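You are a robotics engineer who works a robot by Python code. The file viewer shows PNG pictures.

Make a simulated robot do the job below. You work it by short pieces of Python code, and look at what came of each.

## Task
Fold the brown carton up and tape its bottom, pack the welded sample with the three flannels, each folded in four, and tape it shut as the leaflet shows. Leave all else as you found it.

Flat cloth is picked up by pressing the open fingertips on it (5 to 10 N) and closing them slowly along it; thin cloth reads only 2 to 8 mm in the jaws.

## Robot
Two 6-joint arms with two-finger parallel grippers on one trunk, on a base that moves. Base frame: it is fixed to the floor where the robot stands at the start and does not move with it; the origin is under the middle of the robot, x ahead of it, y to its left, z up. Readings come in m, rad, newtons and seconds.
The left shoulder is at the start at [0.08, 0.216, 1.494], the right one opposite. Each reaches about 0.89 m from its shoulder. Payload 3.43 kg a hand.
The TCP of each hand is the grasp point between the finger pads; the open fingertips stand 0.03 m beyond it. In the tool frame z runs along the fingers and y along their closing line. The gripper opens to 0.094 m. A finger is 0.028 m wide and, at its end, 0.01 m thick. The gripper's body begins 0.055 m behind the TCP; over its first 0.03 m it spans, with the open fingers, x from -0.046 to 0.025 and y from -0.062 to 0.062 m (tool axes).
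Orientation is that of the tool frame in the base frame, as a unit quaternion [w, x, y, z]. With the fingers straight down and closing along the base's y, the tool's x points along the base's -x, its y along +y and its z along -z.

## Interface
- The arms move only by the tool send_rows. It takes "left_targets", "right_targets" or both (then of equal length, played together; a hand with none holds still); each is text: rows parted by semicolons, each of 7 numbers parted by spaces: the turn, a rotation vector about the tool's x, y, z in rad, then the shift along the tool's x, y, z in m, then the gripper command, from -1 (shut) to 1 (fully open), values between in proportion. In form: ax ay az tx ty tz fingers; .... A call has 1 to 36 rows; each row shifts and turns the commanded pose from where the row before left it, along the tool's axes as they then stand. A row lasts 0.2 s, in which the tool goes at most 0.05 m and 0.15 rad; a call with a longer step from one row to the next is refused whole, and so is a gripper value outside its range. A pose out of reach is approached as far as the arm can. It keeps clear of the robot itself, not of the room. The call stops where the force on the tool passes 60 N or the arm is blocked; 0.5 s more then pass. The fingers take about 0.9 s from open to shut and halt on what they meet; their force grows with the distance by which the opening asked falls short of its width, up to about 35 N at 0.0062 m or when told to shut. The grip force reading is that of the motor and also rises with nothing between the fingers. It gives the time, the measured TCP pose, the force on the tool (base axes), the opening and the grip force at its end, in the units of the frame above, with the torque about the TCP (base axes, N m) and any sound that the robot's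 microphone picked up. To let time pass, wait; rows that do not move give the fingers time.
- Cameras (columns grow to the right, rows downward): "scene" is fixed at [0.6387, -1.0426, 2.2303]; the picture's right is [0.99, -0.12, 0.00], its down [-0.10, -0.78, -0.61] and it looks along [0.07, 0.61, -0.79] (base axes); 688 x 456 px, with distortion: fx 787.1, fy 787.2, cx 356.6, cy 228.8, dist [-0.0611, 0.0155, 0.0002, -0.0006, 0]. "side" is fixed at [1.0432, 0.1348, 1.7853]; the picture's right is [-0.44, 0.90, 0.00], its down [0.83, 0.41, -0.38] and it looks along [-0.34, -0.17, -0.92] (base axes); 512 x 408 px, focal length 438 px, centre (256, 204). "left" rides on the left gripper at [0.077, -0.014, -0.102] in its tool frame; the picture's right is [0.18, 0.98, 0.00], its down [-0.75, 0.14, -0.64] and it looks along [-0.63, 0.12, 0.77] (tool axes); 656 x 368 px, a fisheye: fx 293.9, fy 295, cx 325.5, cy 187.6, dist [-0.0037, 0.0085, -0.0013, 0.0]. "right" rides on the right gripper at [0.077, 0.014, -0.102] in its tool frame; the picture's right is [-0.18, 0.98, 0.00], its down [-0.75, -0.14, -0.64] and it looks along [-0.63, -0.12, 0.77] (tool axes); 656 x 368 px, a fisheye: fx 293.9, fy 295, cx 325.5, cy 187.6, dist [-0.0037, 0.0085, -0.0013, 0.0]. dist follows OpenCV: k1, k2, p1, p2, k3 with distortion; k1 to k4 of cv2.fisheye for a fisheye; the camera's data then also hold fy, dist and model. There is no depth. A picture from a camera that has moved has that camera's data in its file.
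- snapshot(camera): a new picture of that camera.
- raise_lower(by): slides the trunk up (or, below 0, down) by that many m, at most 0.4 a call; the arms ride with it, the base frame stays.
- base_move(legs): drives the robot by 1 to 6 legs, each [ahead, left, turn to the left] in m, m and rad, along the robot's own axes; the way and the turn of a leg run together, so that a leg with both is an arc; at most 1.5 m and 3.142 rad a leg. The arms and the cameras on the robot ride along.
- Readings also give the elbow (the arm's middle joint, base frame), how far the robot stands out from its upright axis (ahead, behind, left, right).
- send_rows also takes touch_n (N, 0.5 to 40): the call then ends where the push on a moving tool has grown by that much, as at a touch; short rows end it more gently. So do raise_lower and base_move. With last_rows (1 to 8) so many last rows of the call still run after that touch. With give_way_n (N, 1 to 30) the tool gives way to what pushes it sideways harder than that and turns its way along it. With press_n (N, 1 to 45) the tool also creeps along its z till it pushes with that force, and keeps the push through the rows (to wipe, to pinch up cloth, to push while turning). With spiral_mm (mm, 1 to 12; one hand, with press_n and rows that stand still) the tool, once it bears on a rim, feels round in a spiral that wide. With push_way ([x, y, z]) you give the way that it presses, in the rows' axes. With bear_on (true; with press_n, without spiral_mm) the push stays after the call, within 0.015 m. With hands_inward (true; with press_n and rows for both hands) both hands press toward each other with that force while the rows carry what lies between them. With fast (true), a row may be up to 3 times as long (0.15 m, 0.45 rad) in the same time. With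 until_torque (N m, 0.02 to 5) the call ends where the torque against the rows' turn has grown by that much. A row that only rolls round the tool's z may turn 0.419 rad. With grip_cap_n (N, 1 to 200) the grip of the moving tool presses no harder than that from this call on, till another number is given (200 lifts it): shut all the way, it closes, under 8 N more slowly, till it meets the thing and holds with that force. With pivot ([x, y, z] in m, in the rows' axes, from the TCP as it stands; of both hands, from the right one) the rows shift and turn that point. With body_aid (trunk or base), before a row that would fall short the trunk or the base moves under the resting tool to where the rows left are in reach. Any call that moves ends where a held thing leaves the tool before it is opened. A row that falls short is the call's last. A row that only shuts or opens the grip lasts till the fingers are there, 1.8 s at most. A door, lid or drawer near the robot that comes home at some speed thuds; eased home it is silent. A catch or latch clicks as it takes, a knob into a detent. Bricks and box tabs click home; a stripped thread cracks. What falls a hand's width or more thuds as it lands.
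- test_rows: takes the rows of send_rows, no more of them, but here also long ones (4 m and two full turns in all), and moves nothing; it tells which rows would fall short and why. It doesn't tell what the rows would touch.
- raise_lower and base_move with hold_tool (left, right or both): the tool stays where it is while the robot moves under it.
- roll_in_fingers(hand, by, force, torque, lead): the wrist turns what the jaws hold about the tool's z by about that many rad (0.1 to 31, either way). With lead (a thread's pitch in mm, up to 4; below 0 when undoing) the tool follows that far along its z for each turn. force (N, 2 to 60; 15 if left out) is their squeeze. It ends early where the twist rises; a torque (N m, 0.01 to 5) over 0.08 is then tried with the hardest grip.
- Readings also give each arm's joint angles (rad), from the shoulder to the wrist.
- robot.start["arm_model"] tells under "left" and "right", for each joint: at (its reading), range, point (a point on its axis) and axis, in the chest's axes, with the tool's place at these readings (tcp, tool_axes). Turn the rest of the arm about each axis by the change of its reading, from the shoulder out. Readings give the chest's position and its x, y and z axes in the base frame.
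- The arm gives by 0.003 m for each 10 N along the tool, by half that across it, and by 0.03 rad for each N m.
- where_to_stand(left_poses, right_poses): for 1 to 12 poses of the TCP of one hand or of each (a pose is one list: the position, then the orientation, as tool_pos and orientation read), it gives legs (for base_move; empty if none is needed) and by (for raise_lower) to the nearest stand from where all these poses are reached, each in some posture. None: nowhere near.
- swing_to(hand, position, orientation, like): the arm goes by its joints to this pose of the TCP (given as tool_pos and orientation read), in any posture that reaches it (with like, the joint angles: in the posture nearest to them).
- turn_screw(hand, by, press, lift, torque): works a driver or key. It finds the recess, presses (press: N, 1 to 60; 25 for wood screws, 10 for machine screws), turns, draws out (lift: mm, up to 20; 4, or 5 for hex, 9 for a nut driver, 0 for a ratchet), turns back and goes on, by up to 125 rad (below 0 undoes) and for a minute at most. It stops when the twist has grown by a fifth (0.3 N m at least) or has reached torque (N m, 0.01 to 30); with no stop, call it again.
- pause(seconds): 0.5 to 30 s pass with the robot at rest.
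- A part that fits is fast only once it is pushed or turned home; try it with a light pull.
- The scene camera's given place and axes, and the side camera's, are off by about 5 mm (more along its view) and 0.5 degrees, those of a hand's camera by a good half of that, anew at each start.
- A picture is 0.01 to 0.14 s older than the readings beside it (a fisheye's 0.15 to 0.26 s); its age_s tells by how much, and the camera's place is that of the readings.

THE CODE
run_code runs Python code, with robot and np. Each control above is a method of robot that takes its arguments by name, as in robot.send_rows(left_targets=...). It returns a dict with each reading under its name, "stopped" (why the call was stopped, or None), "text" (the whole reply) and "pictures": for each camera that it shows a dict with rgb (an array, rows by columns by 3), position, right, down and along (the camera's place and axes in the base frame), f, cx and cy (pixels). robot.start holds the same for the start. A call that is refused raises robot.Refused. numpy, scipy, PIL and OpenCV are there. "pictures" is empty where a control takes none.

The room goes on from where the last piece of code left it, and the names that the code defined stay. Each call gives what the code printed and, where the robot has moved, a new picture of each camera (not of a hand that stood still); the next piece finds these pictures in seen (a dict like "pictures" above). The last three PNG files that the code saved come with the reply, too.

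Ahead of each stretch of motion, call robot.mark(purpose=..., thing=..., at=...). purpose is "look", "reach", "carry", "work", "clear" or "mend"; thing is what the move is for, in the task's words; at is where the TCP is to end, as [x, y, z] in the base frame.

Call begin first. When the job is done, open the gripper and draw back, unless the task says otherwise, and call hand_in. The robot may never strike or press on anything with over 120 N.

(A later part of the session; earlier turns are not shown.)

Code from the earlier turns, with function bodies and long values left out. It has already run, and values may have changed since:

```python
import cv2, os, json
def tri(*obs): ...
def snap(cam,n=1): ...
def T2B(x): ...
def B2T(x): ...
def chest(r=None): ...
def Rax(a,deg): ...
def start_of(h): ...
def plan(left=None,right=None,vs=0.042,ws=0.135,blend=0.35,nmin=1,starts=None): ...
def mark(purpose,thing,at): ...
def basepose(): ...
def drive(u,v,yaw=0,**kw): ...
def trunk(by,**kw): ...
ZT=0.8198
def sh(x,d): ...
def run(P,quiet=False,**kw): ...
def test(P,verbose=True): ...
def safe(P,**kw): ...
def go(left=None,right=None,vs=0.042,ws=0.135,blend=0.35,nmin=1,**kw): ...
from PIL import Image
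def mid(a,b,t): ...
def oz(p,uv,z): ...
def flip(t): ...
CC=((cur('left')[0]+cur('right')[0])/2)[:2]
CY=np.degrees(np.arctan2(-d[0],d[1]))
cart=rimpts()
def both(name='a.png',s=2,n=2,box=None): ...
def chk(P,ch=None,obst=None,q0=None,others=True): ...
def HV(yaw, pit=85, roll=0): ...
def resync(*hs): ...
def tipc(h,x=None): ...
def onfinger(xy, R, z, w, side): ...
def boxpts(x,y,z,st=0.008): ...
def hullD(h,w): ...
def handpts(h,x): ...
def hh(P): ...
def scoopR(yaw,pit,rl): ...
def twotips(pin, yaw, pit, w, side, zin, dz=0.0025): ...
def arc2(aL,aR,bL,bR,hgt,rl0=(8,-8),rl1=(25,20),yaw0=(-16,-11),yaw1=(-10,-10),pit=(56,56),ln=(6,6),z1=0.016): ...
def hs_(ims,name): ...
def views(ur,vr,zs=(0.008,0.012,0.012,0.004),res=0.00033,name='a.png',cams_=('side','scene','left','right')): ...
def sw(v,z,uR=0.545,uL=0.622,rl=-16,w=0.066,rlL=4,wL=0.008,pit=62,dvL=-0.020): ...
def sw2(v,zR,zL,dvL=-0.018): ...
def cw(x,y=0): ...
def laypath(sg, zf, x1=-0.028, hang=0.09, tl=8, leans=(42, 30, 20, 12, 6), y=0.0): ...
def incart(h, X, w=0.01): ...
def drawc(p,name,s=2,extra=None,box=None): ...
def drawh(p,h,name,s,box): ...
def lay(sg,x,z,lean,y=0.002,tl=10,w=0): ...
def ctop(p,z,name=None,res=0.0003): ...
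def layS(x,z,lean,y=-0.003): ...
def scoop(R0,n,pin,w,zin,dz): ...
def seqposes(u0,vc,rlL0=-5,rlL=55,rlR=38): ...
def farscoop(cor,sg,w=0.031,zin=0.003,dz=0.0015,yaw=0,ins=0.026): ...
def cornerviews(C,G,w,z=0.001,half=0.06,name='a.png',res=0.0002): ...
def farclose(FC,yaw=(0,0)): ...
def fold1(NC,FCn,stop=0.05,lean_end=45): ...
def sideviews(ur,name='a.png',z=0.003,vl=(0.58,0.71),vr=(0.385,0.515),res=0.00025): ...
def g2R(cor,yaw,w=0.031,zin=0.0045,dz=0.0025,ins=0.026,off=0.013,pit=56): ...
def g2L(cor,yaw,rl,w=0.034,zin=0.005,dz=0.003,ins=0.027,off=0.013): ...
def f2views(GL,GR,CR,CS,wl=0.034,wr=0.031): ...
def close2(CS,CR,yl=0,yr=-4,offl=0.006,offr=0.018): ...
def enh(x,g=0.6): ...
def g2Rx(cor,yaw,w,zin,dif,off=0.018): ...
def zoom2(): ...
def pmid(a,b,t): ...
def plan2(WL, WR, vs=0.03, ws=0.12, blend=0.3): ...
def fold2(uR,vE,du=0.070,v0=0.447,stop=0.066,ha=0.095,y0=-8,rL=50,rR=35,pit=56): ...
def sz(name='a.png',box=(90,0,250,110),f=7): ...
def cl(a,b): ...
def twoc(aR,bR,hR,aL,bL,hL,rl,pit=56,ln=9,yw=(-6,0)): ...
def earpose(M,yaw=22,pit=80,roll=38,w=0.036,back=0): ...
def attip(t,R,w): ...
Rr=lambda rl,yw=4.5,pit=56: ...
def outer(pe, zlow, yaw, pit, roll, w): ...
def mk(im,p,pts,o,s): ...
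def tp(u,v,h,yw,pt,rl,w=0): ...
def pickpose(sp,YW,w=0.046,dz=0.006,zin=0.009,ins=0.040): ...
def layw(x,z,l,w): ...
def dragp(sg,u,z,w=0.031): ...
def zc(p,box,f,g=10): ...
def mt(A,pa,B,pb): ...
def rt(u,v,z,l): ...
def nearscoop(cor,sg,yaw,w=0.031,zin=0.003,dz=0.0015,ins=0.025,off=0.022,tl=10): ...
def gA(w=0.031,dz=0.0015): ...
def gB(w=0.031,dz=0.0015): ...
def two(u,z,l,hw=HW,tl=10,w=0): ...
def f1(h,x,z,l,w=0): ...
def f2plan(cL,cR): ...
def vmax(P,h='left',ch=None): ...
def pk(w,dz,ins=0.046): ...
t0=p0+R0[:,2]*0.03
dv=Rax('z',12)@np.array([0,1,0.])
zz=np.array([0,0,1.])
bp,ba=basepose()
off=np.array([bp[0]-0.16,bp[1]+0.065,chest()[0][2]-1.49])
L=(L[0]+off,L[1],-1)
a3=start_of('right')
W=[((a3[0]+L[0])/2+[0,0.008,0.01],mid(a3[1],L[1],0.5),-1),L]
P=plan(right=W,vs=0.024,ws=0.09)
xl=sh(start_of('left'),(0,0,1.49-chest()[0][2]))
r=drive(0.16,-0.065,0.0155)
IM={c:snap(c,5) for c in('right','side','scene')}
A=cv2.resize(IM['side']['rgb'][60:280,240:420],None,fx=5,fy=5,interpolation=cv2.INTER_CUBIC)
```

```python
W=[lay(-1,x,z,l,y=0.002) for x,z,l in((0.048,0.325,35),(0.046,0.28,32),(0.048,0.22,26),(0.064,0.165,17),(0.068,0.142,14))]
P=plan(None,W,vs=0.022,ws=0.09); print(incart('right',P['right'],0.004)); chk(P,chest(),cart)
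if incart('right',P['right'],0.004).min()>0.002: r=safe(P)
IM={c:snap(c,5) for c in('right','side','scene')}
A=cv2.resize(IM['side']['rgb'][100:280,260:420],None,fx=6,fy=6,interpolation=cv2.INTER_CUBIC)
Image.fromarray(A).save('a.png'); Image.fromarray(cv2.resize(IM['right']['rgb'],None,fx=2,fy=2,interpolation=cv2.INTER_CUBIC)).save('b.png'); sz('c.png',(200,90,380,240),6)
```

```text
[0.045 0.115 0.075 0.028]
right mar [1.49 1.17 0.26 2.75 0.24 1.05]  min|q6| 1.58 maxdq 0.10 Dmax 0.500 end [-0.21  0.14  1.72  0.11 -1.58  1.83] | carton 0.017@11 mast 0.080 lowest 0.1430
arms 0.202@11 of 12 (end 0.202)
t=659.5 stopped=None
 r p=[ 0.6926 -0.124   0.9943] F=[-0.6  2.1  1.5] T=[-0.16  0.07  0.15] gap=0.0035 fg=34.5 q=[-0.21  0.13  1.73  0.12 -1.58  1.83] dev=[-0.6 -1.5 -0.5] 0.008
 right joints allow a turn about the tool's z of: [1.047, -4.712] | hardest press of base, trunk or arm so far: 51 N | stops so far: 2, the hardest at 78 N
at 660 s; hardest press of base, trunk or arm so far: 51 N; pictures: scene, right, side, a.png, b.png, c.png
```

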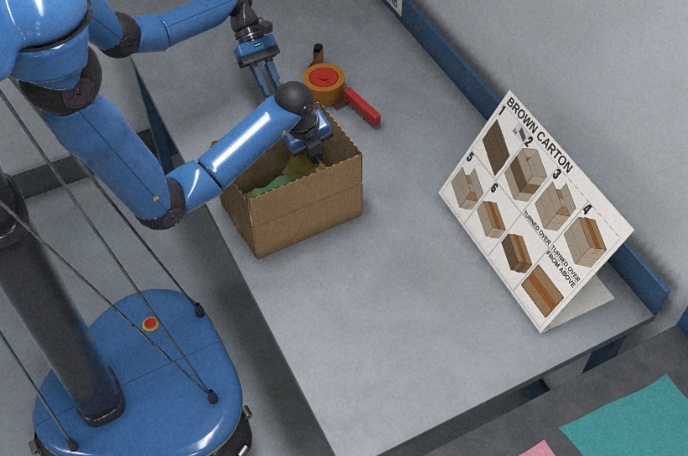

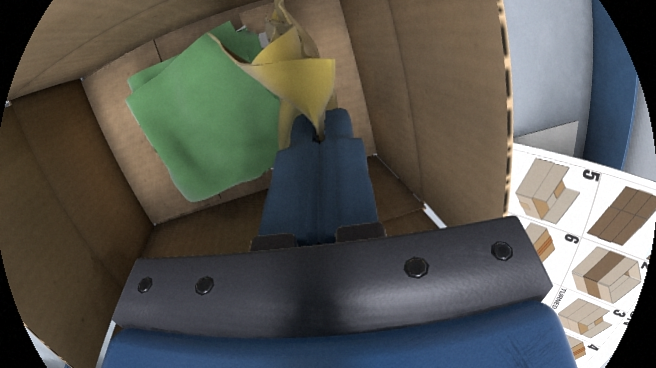

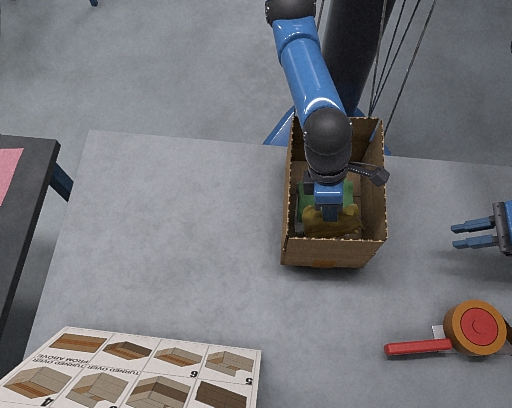

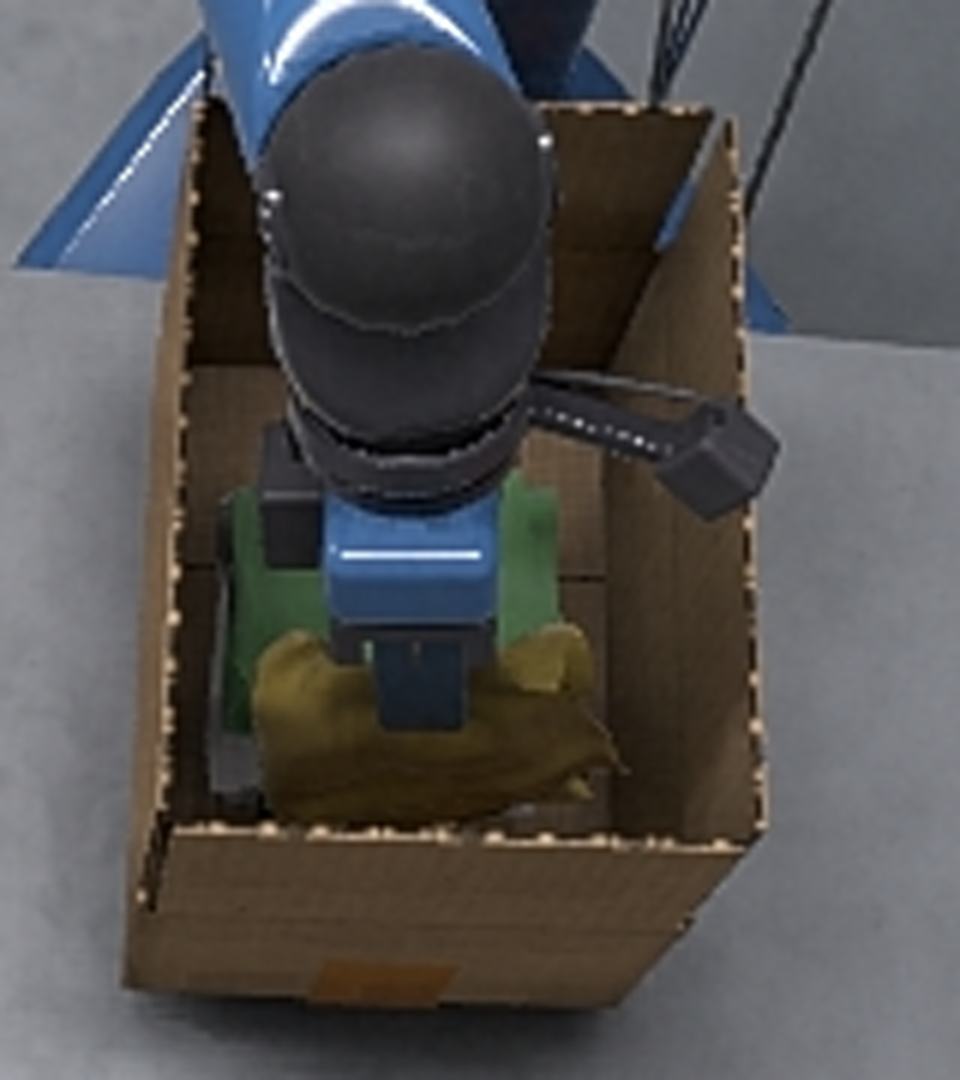

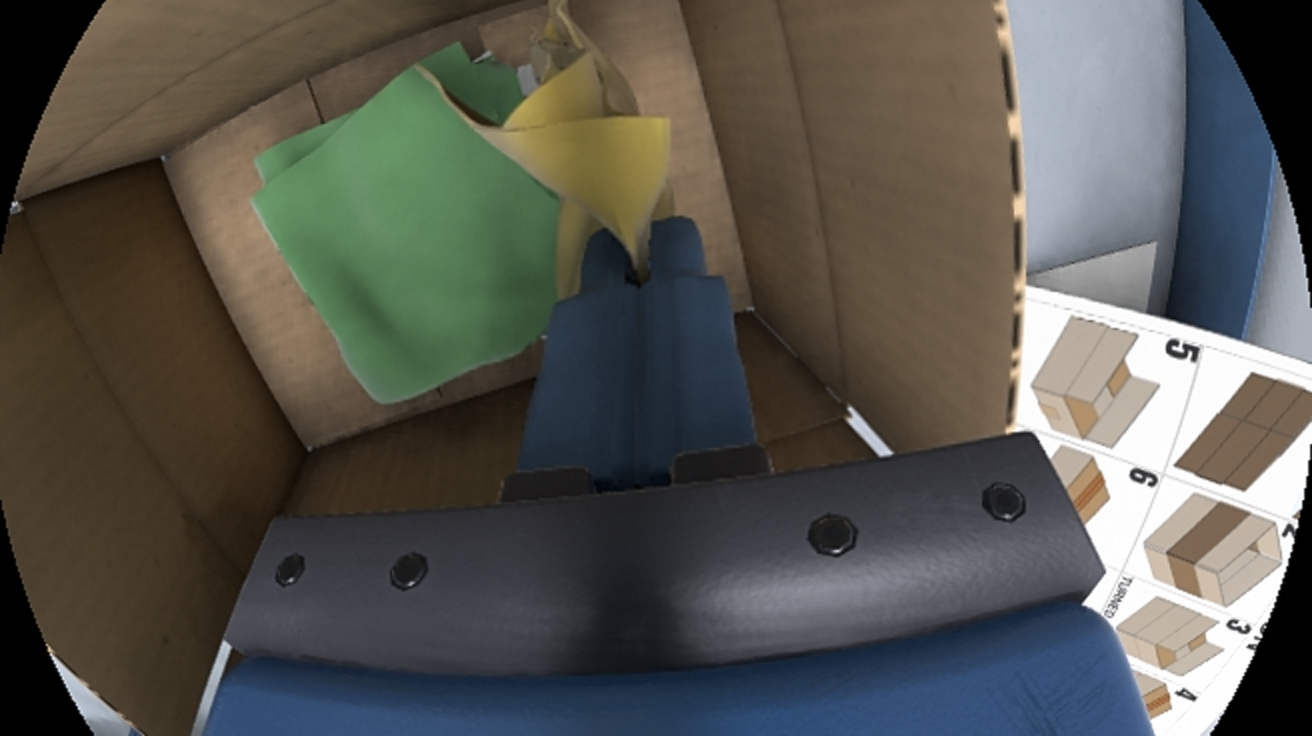

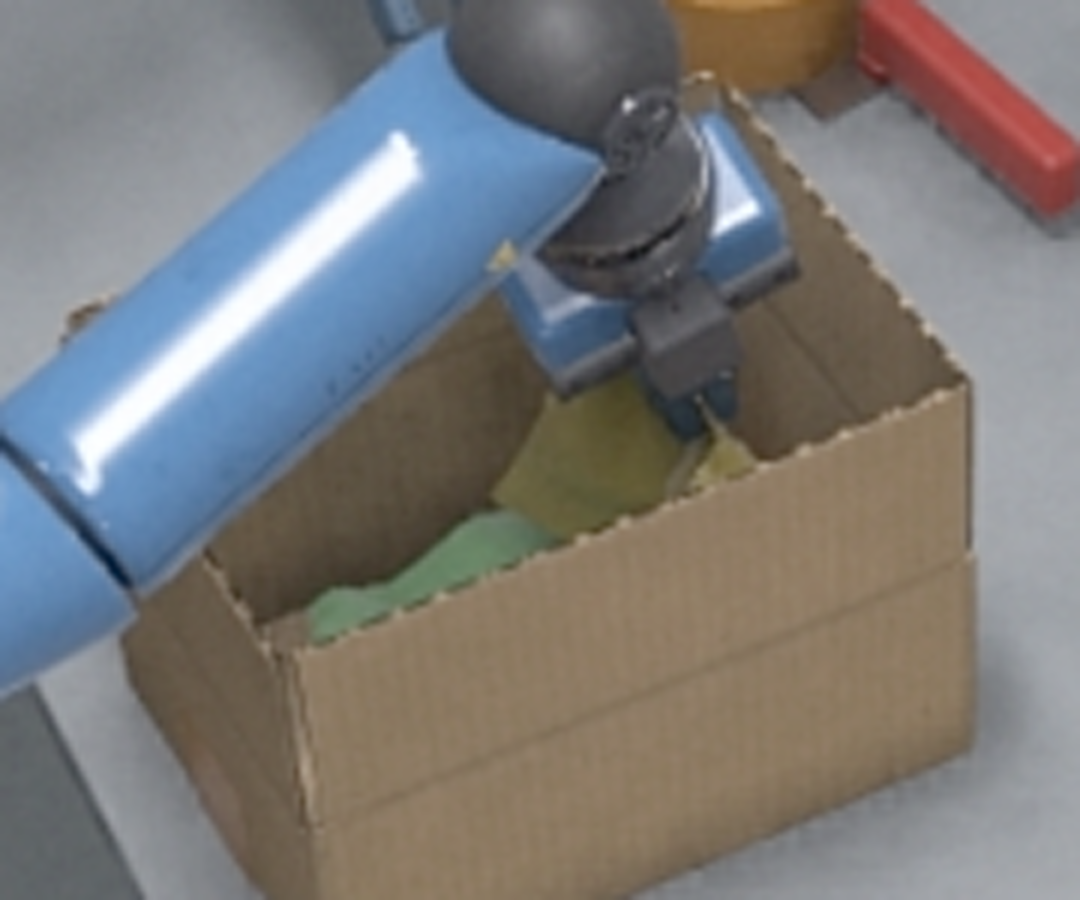

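```python
def rel(X): 
    d=Rax('z',-CY)@(B2T(X)-[*CC[:2],ZT]); return d.round(3)
X,e=tri((IM['right'],(207.5,33)),(IM['scene'],(281.9,172.7))); print('flared corner',rel(X),e)
X,e=tri((IM['right'],(279,0)),(IM['side'],(260+626/6,100+772/6))); print('top corner',rel(X),e)
X,e=tri((IM['right'],(268,19)),(IM['side'],(260+590/6,100+795/6))); print('inner corner',rel(X),e)
print('tip',rel(T2B(tipc('right'))))
```

```text
flared corner [0.013 0.07  0.048] [0.0007, 0.0007]
top corner [0.068 0.075 0.09 ] [0.0023, 0.0023]
inner corner [0.061 0.07  0.046] [0.004, 0.004]
tip [ 0.067 -0.003  0.146]
at 660 s; hardest press of base, trunk or arm so far: 51 N; pictures: none, as the robot has not moved
```

```python
t_h=np.array([0.6916,-0.0801,1.1606])
X,e=tri((IM['scene'],(327.5,120.5)),(IM['side'],(343.5,217.5))); print('upper spine corner',(B2T(X)-t_h).round(3),e)
for z in(1.03,1.05,1.07): print('lower spine',(oz(IM['scene'],(313,132),z)-t_h).round(3),'flared',(oz(IM['scene'],(274,106),z)-t_h).round(3))
W=[lay(-1,x,z,l,y=0.002) for x,z,l in((0.02,0.168,10),(-0.035,0.165,3),(-0.058,0.150,0),(-0.056,0.126,0),(-0.028,0.108,0),(0.006,0.084,0),(0.042,0.052,0))]
P=plan(None,W,vs=0.018,ws=0.09); print(incart('right',P['right'],0.004)); chk(P,chest(),cart); test(P)
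for x in W: print(incart('right',[x],0.004))
```

```text
upper spine corner [ 0.044 -0.029 -0.11 ] [0.0023, 0.0023]
lower spine [ 0.011 -0.029 -0.131] flared [-0.031  0.082 -0.131]
lower spine [ 0.003 -0.048 -0.111] flared [-0.038  0.062 -0.111]
lower spine [-0.005 -0.066 -0.091] flared [-0.045  0.042 -0.091]
[0.024 0.021 0.017 0.   ]
right mar [1.61 1.11 0.59 2.69 0.13 1.11]  min|q6| 1.53 maxdq 0.09 Dmax 0.577 end [-0.2   0.22  1.35  0.17 -1.53  1.77] | carton 0.004@15 mast 0.075 lowest 0.0520
arms 0.176@16 of 17 (end 0.176)
TEST: every row is in reach
[0.091 0.119 0.075 0.063]
[0.142 0.069 0.075 0.062]
[0.164 0.048 0.075 0.06 ]
[0.122 0.01  0.075 0.025]
[0.094 0.038 0.075 0.006]
[0.06  0.072 0.075 0.001]
[0.024 0.108 0.017 0.   ]
at 660 s; hardest press of base, trunk or arm so far: 51 N; pictures: scene, side
```

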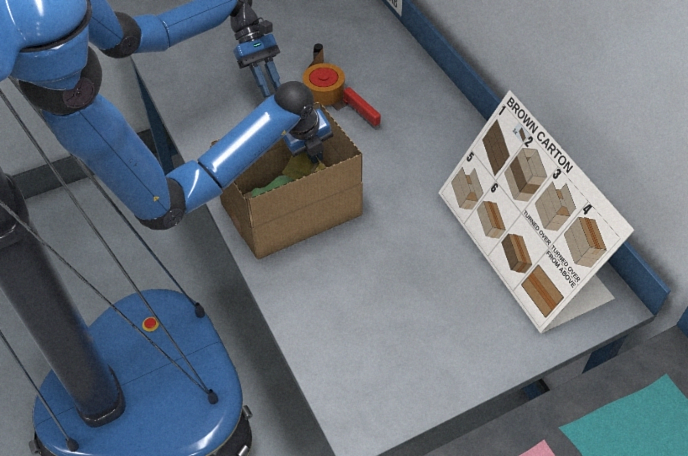

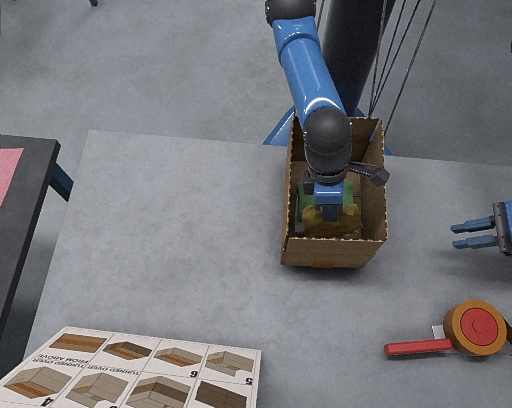

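```python
W=[lay(-1,x,z,l,y=-0.001) for x,z,l in((0.025,0.168,10),(-0.035,0.168,3),(-0.060,0.155,0),(-0.058,0.132,0),(-0.028,0.116,0),(0.006,0.090,0),(0.040,0.056,0))]
P=plan(None,W,vs=0.016,ws=0.09); print(incart('right',P['right'],0.004))
r=safe(P)
IM={c:snap(c,5) for c in('right','side','scene')}
A=cv2.resize(IM['side']['rgb'][100:280,260:420],None,fx=6,fy=6,interpolation=cv2.INTER_CUBIC)
Image.fromarray(A).save('a.png'); Image.fromarray(cv2.resize(IM['right']['rgb'],None,fx=2,fy=2,interpolation=cv2.INTER_CUBIC)).save('b.png'); ctop(IM['right'],0.035,'c.png')
```

```text
[0.026 0.023 0.014 0.003]
t=663.9 stopped=None
 r p=[ 0.6719 -0.1212  0.9078] F=[-1.7  1.4  1.9] T=[-0.28 -0.16  0.18] gap=0.0035 fg=35.0 q=[-0.2   0.21  1.38  0.18 -1.55  1.78] dev=[-0.5 -1.   0. ] 0.008
 right joints allow a turn about the tool's z of: [1.222, -4.712] | hardest press of base, trunk or arm so far: 51 N | stops so far: 2, the hardest at 78 N
at 664 s; hardest press of base, trunk or arm so far: 51 N; pictures: scene, right, side, a.png, b.png, c.png
```

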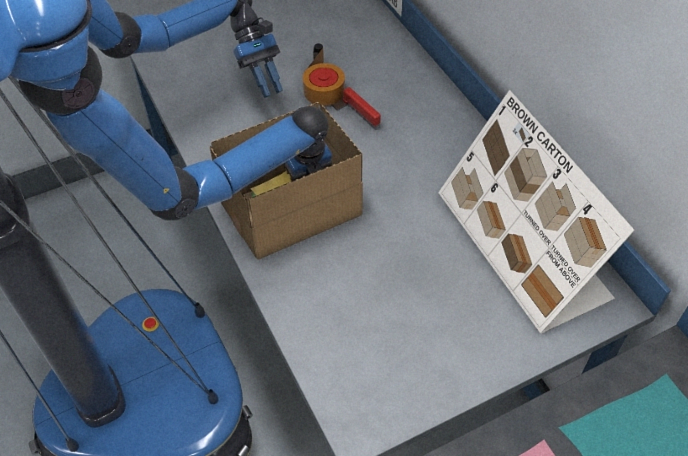

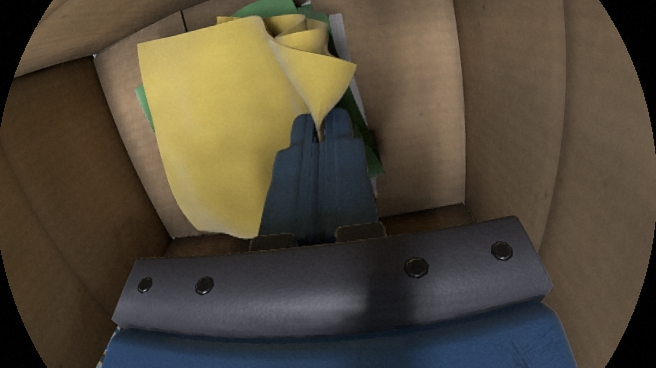

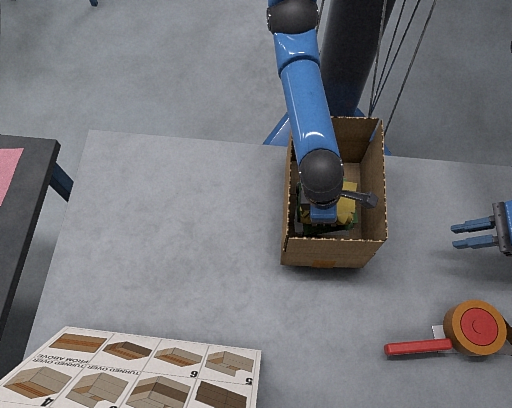

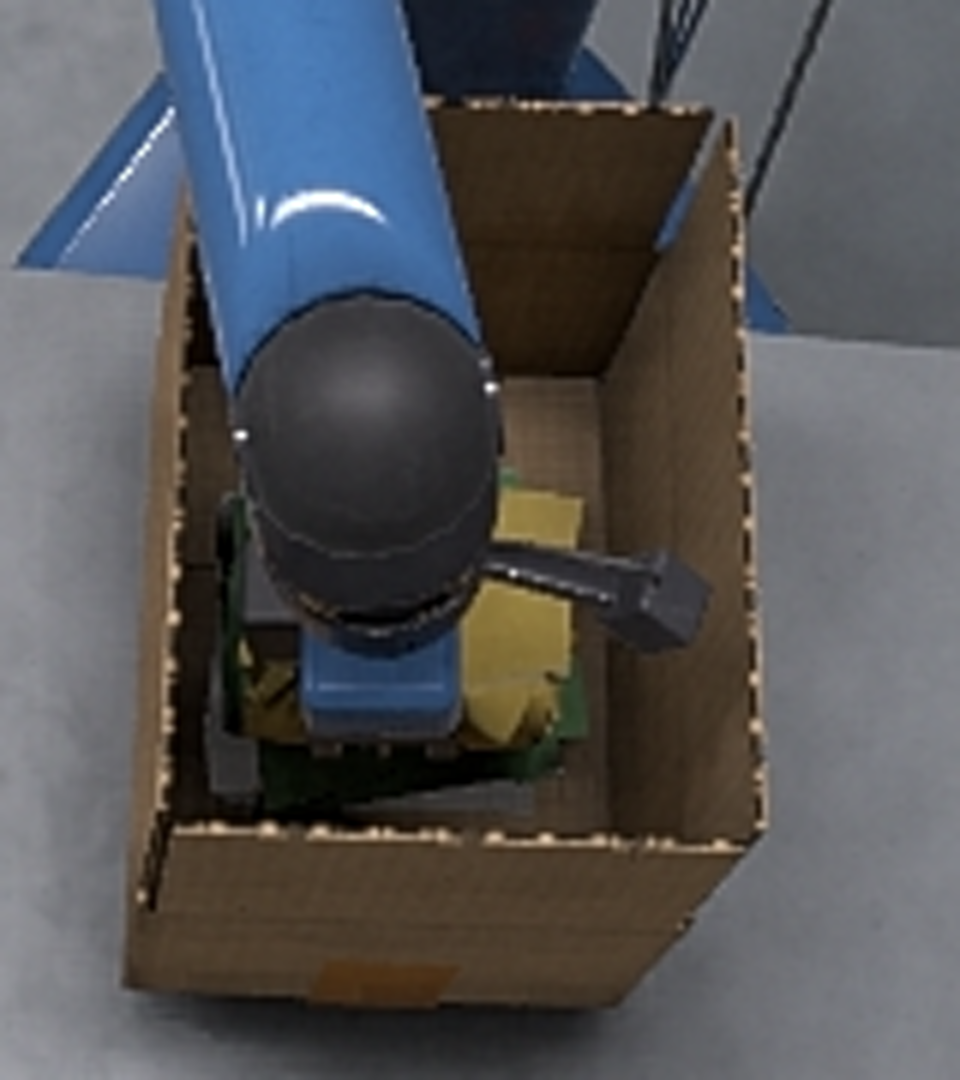

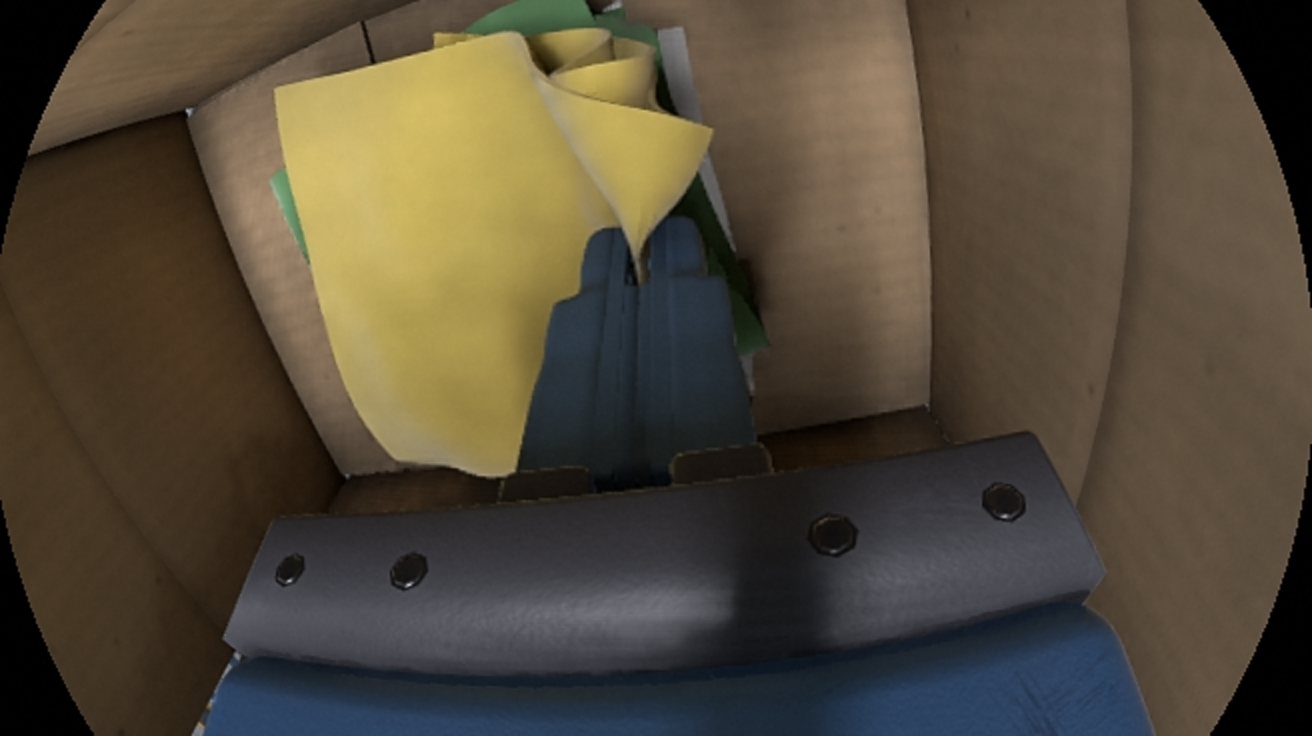

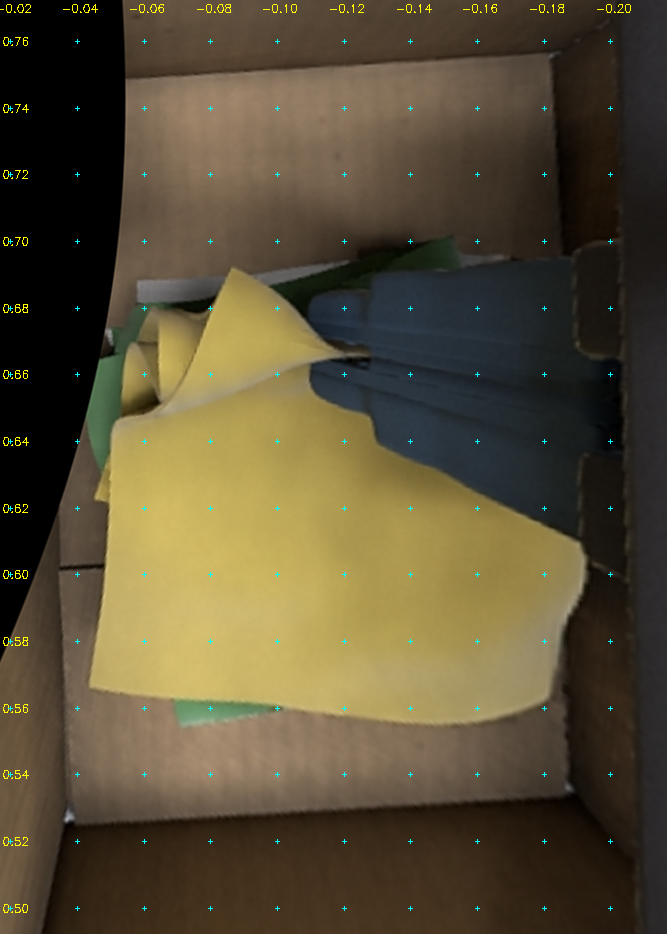

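```python
W0=[layw(0.043,0.053,1,0.016),layw(0.047,0.052,2,0.03),layw(0.048,0.052,2,0.03)]
W=[layw(0.052,0.072,5,0.03),layw(0.046,0.10,8,0.03)]
P={'right':W0+plan(None,W,vs=0.018,starts={'right':W0[-1]})['right']}
print(incart('right',P['right']))
mark('clear','yellow flannel',W[-1][0])
r=safe(P)
IM={c:snap(c,5) for c in('right','side','scene')}
A=cv2.resize(IM['side']['rgb'][100:280,260:420],None,fx=6,fy=6,interpolation=cv2.INTER_CUBIC)
Image.fromarray(A).save('a.png'); Image.fromarray(cv2.resize(enh(IM['right']['rgb'][0:240,80:440],0.8),None,fx=4,fy=4,interpolation=cv2.INTER_CUBIC)).save('b.png'); ctop(IM['right'],0.038,'c.png')
```

```text
[0.021 0.097 0.014 0.003]
t=665.8 stopped=None
 r p=[ 0.6738 -0.121   0.9543] F=[-1.2  2.  -0.4] T=[-0.28 -0.06  0.11] gap=0.0294 fg=0.1 q=[-0.22  0.13  1.62  0.14 -1.57  1.82] dev=[-0.4 -0.9  0.4] 0.004
 right joints allow a turn about the tool's z of: [1.047, -4.712] | hardest press of base, trunk or arm so far: 51 N | stops so far: 2, the hardest at 78 N
at 666 s; hardest press of base, trunk or arm so far: 51 N; pictures: scene, right, side, a.png, b.png, c.png
```

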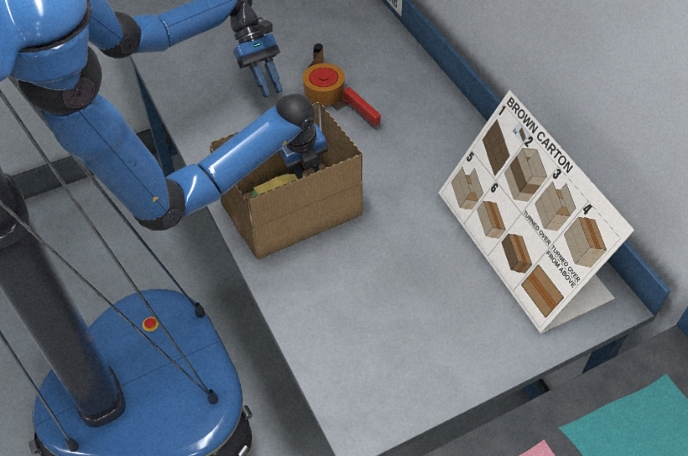

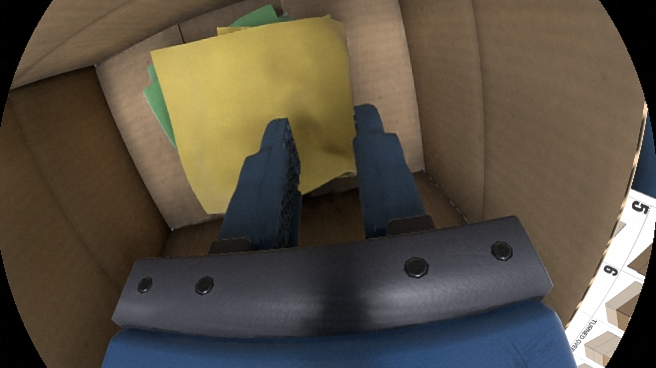

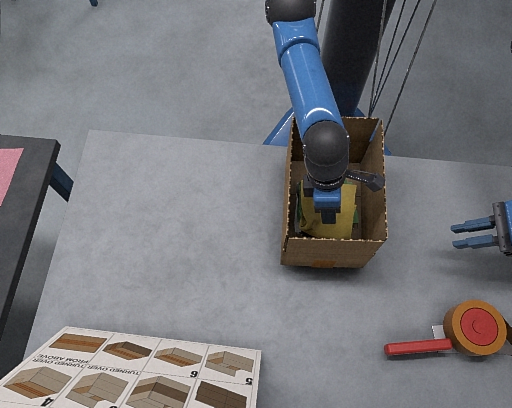

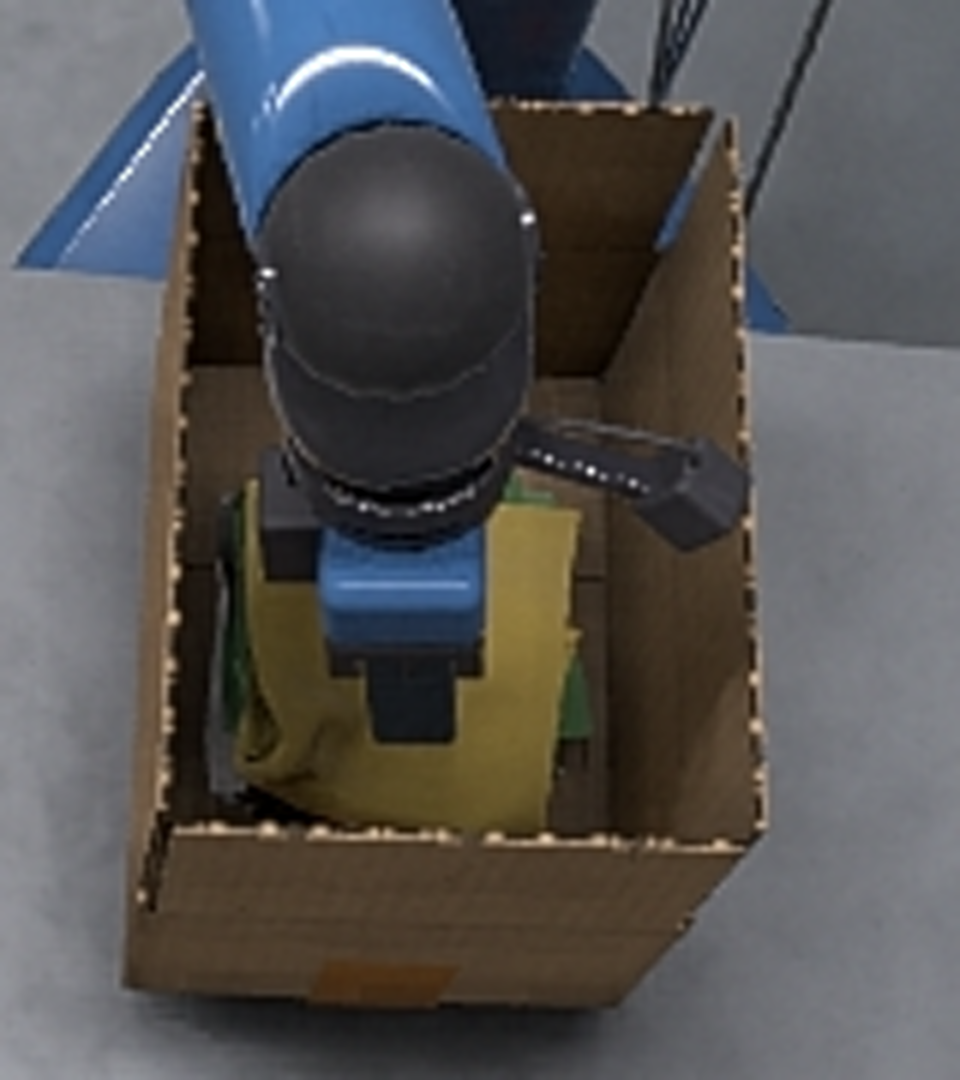

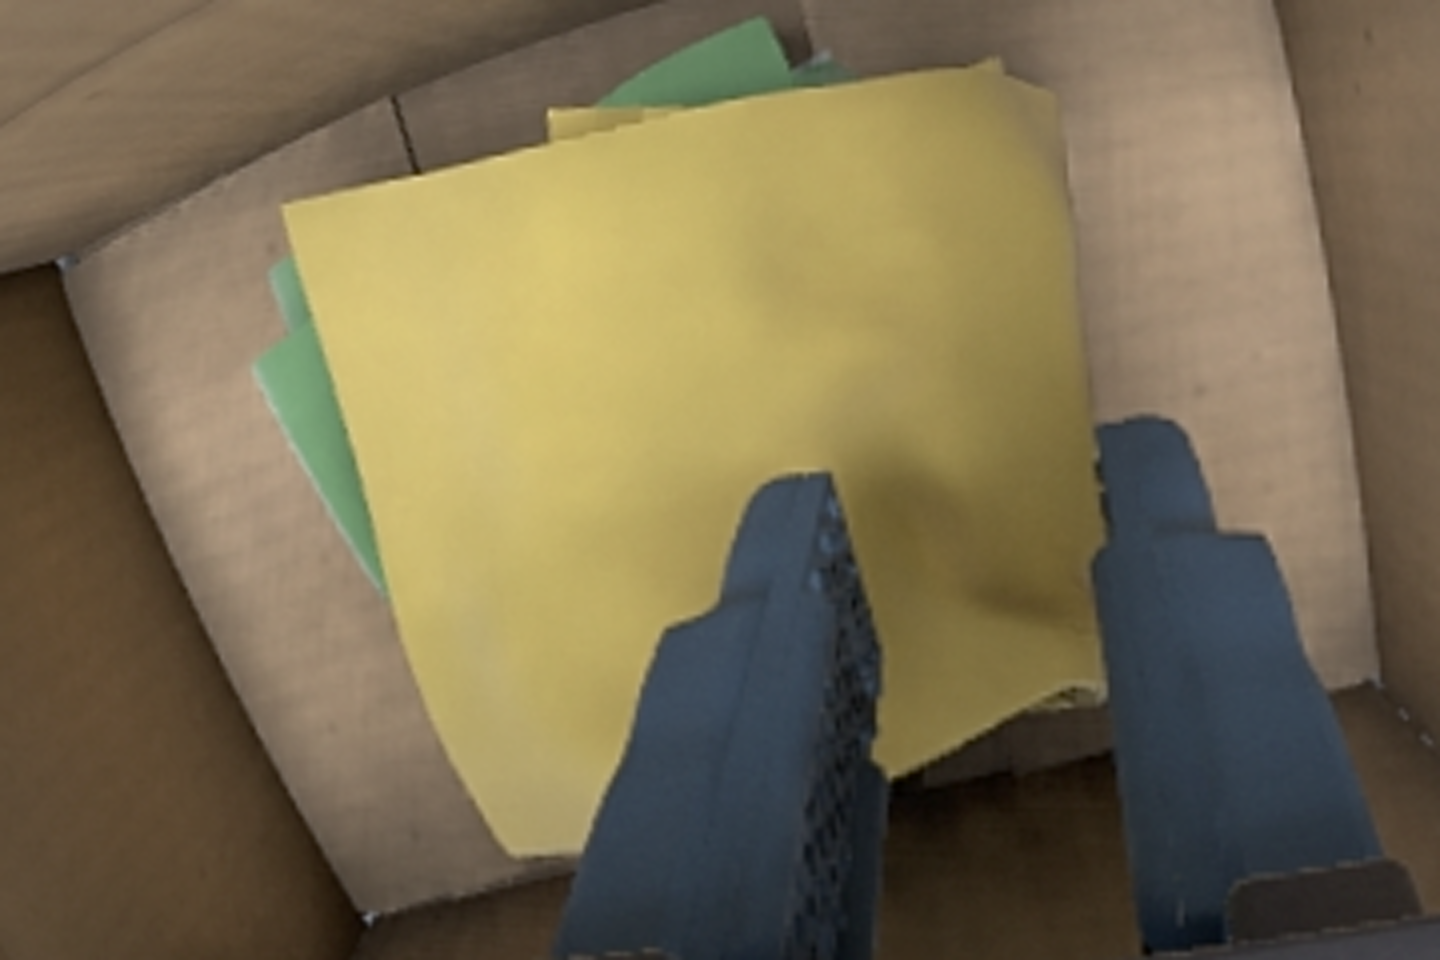

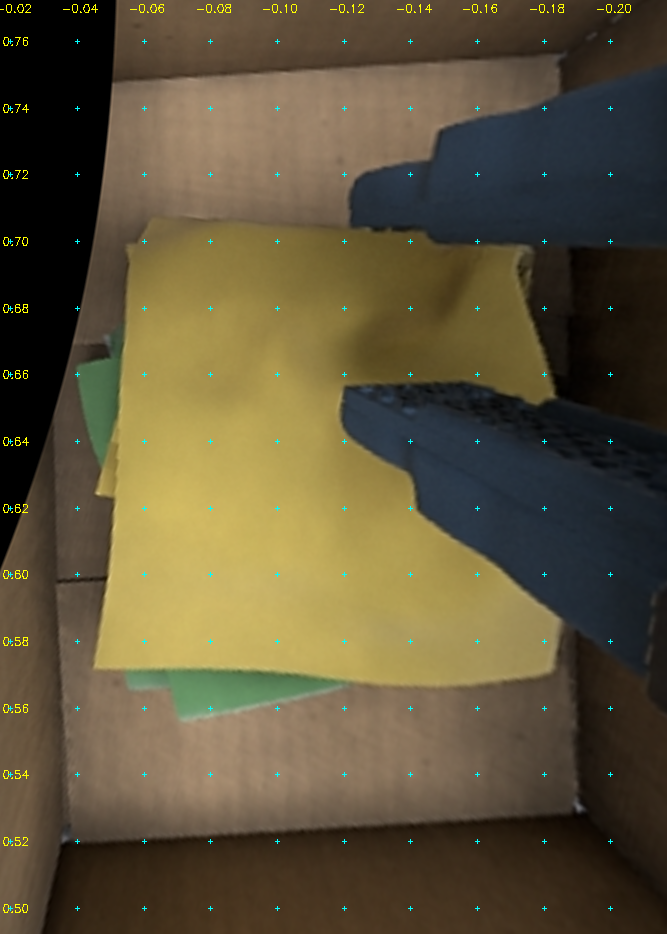

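```python
def stk(x,z,w=0): return lay(-1,x,z,4,y=-0.026,tl=21,w=w)
W=[stk(0.022,0.075,0.01),stk(0.012,0.046)]
P=plan(None,W,vs=0.016,ws=0.1)
S=[stk(0.012,0.046)]*3+[stk(x,0.046) for x in np.linspace(0.016,0.042,7)]
print(incart('right',P['right']+[sh(x,(0,0,-0.015)) for x in S],0.004)); chk({'right':P['right']+S},chest(),cart)
if incart('right',P['right']+[sh(x,(0,0,-0.015)) for x in S],0.004)[:3].min()>0.005:
    mark('work','yellow flannel',S[-1][0])
    r=safe(P,quiet=True); r=run({'right':S},press_n=4)
    IM={c:snap(c,5) for c in('right','side')}
    print(rel(T2B(tipc('right'))))
    Image.fromarray(cv2.resize(enh(IM['right']['rgb'][0:280,80:440],0.8),None,fx=3.5,fy=3.5,interpolation=cv2.INTER_CUBIC)).save('b.png'); ctop(IM['right'],0.038,'c.png')
```

```text
[0.03  0.068 0.016 0.005]
right mar [1.65 1.23 0.96 2.51 0.45 1.18]  min|q6| 1.40 maxdq 0.07 Dmax 0.574 end [-0.17  0.17  1.37  0.35 -1.4   1.73] | carton 0.009@0 mast 0.087 lowest 0.0463
arms 0.179@16 of 17 (end 0.179)
t=670.1 stopped=None
 r p=[ 0.6713 -0.0987  0.8915] F=[-1.8  1.1  0.7] T=[-0.13 -0.19  0.  ] gap=0.0000 fg=27.5 q=[-0.18  0.17  1.35  0.35 -1.38  1.72]
 right joints allow a turn about the tool's z of: [1.222, -4.712] | hardest press of base, trunk or arm so far: 51 N | stops so far: 2, the hardest at 78 N
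[0.042 0.028 0.044]
at 670 s; hardest press of base, trunk or arm so far: 51 N; pictures: scene, right, side, b.png, c.png
```

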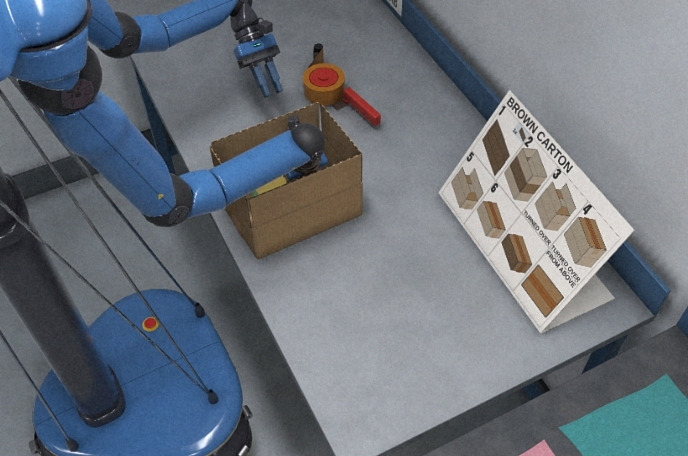

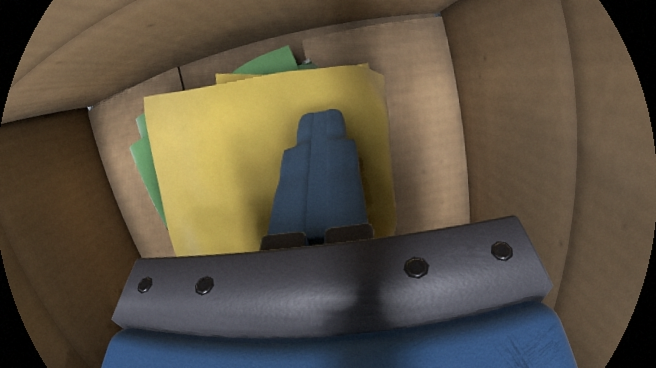

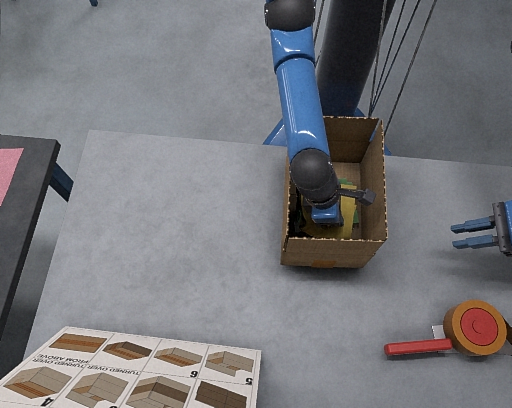

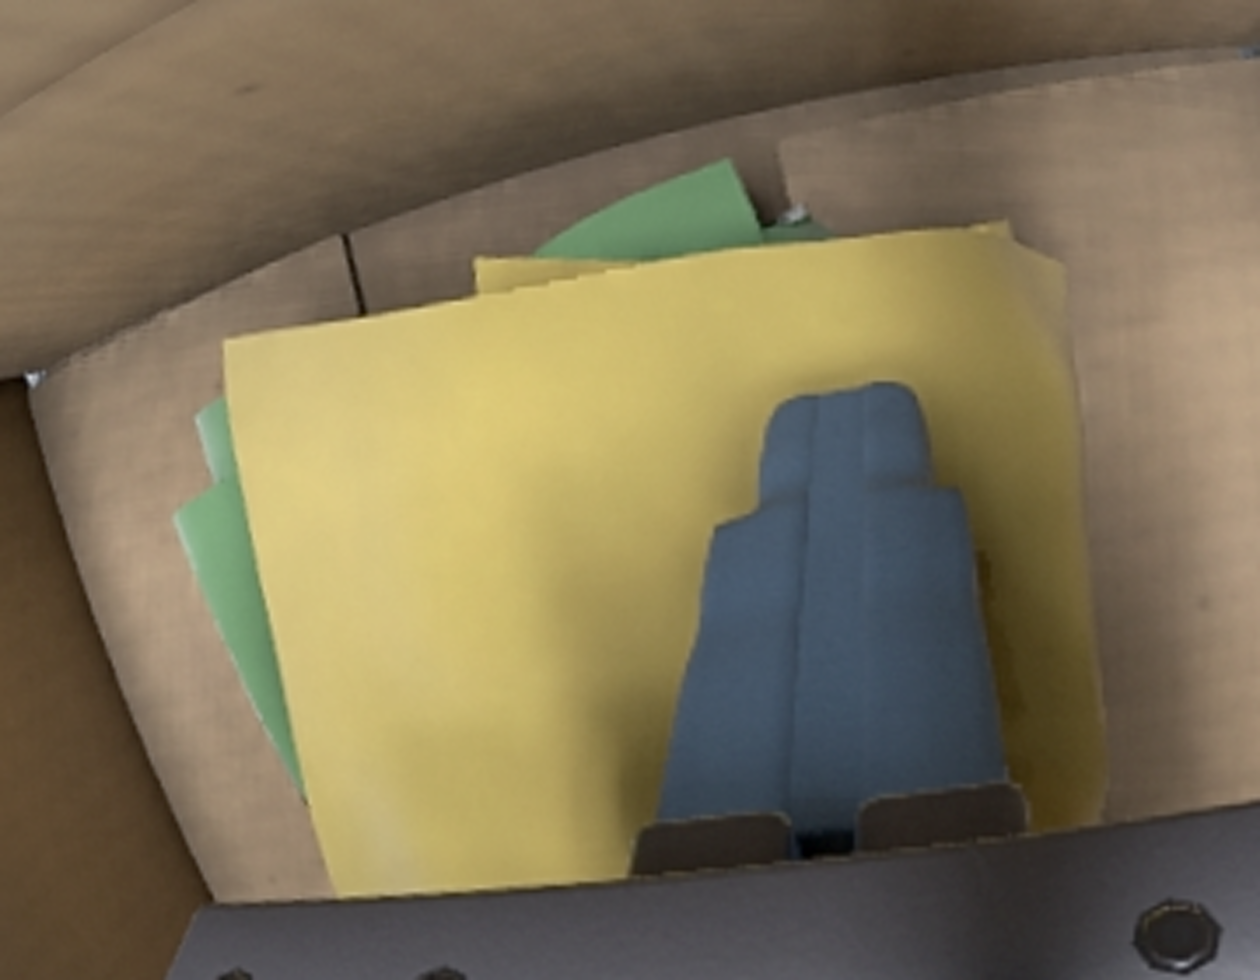

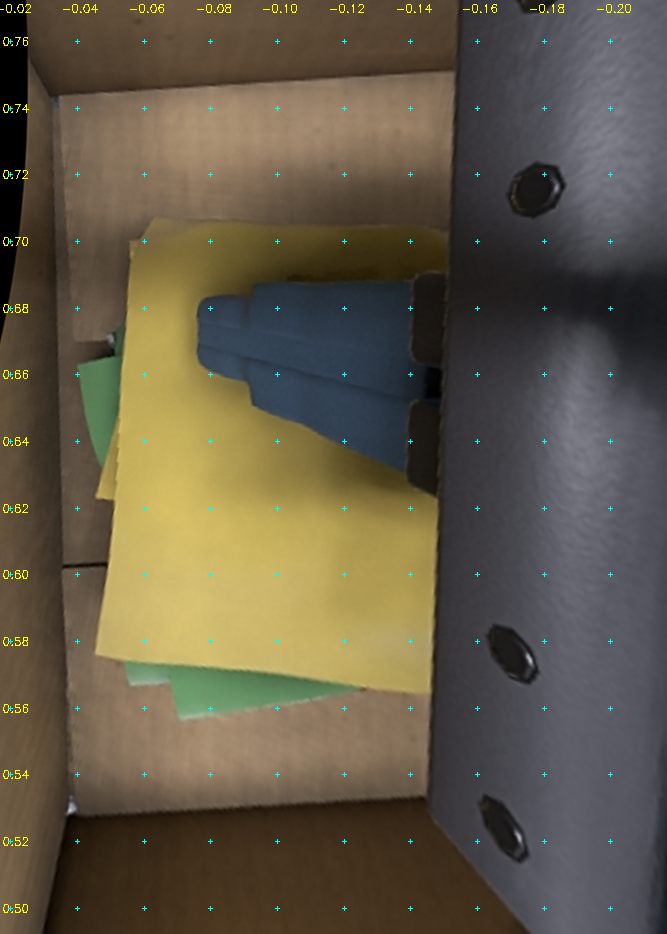

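```python
resync('right')
W=[stk(0.034,0.056),stk(0.012,0.056),stk(0.004,0.040)]
S=[stk(0.004,0.040)]*3+[stk(x,0.040) for x in np.linspace(0.008,0.030,6)]
mark('work','yellow flannel',S[-1][0])
r=go(None,W,vs=0.018,quiet=True); r=run({'right':S},press_n=7)
IM={c:snap(c,5) for c in('right','side')}
print(rel(T2B(tipc('right'))))
Image.fromarray(cv2.resize(enh(IM['right']['rgb'][0:280,80:440],0.8),None,fx=3.5,fy=3.5,interpolation=cv2.INTER_CUBIC)).save('b.png'); ctop(IM['right'],0.036,'c.png')
```

```text
t=673.9 stopped=None
 r p=[ 0.6598 -0.0987  0.8902] F=[-2.5  1.1  6. ] T=[-0.06 -0.02  0.12] gap=0.0000 fg=27.6 q=[-0.18  0.14  1.38  0.35 -1.38  1.73]
 right joints allow a turn about the tool's z of: [1.222, -4.712] | hardest press of base, trunk or arm so far: 51 N | stops so far: 2, the hardest at 78 N
[0.03  0.028 0.042]
at 674 s; hardest press of base, trunk or arm so far: 51 N; pictures: scene, right, side, b.png, c.png
```

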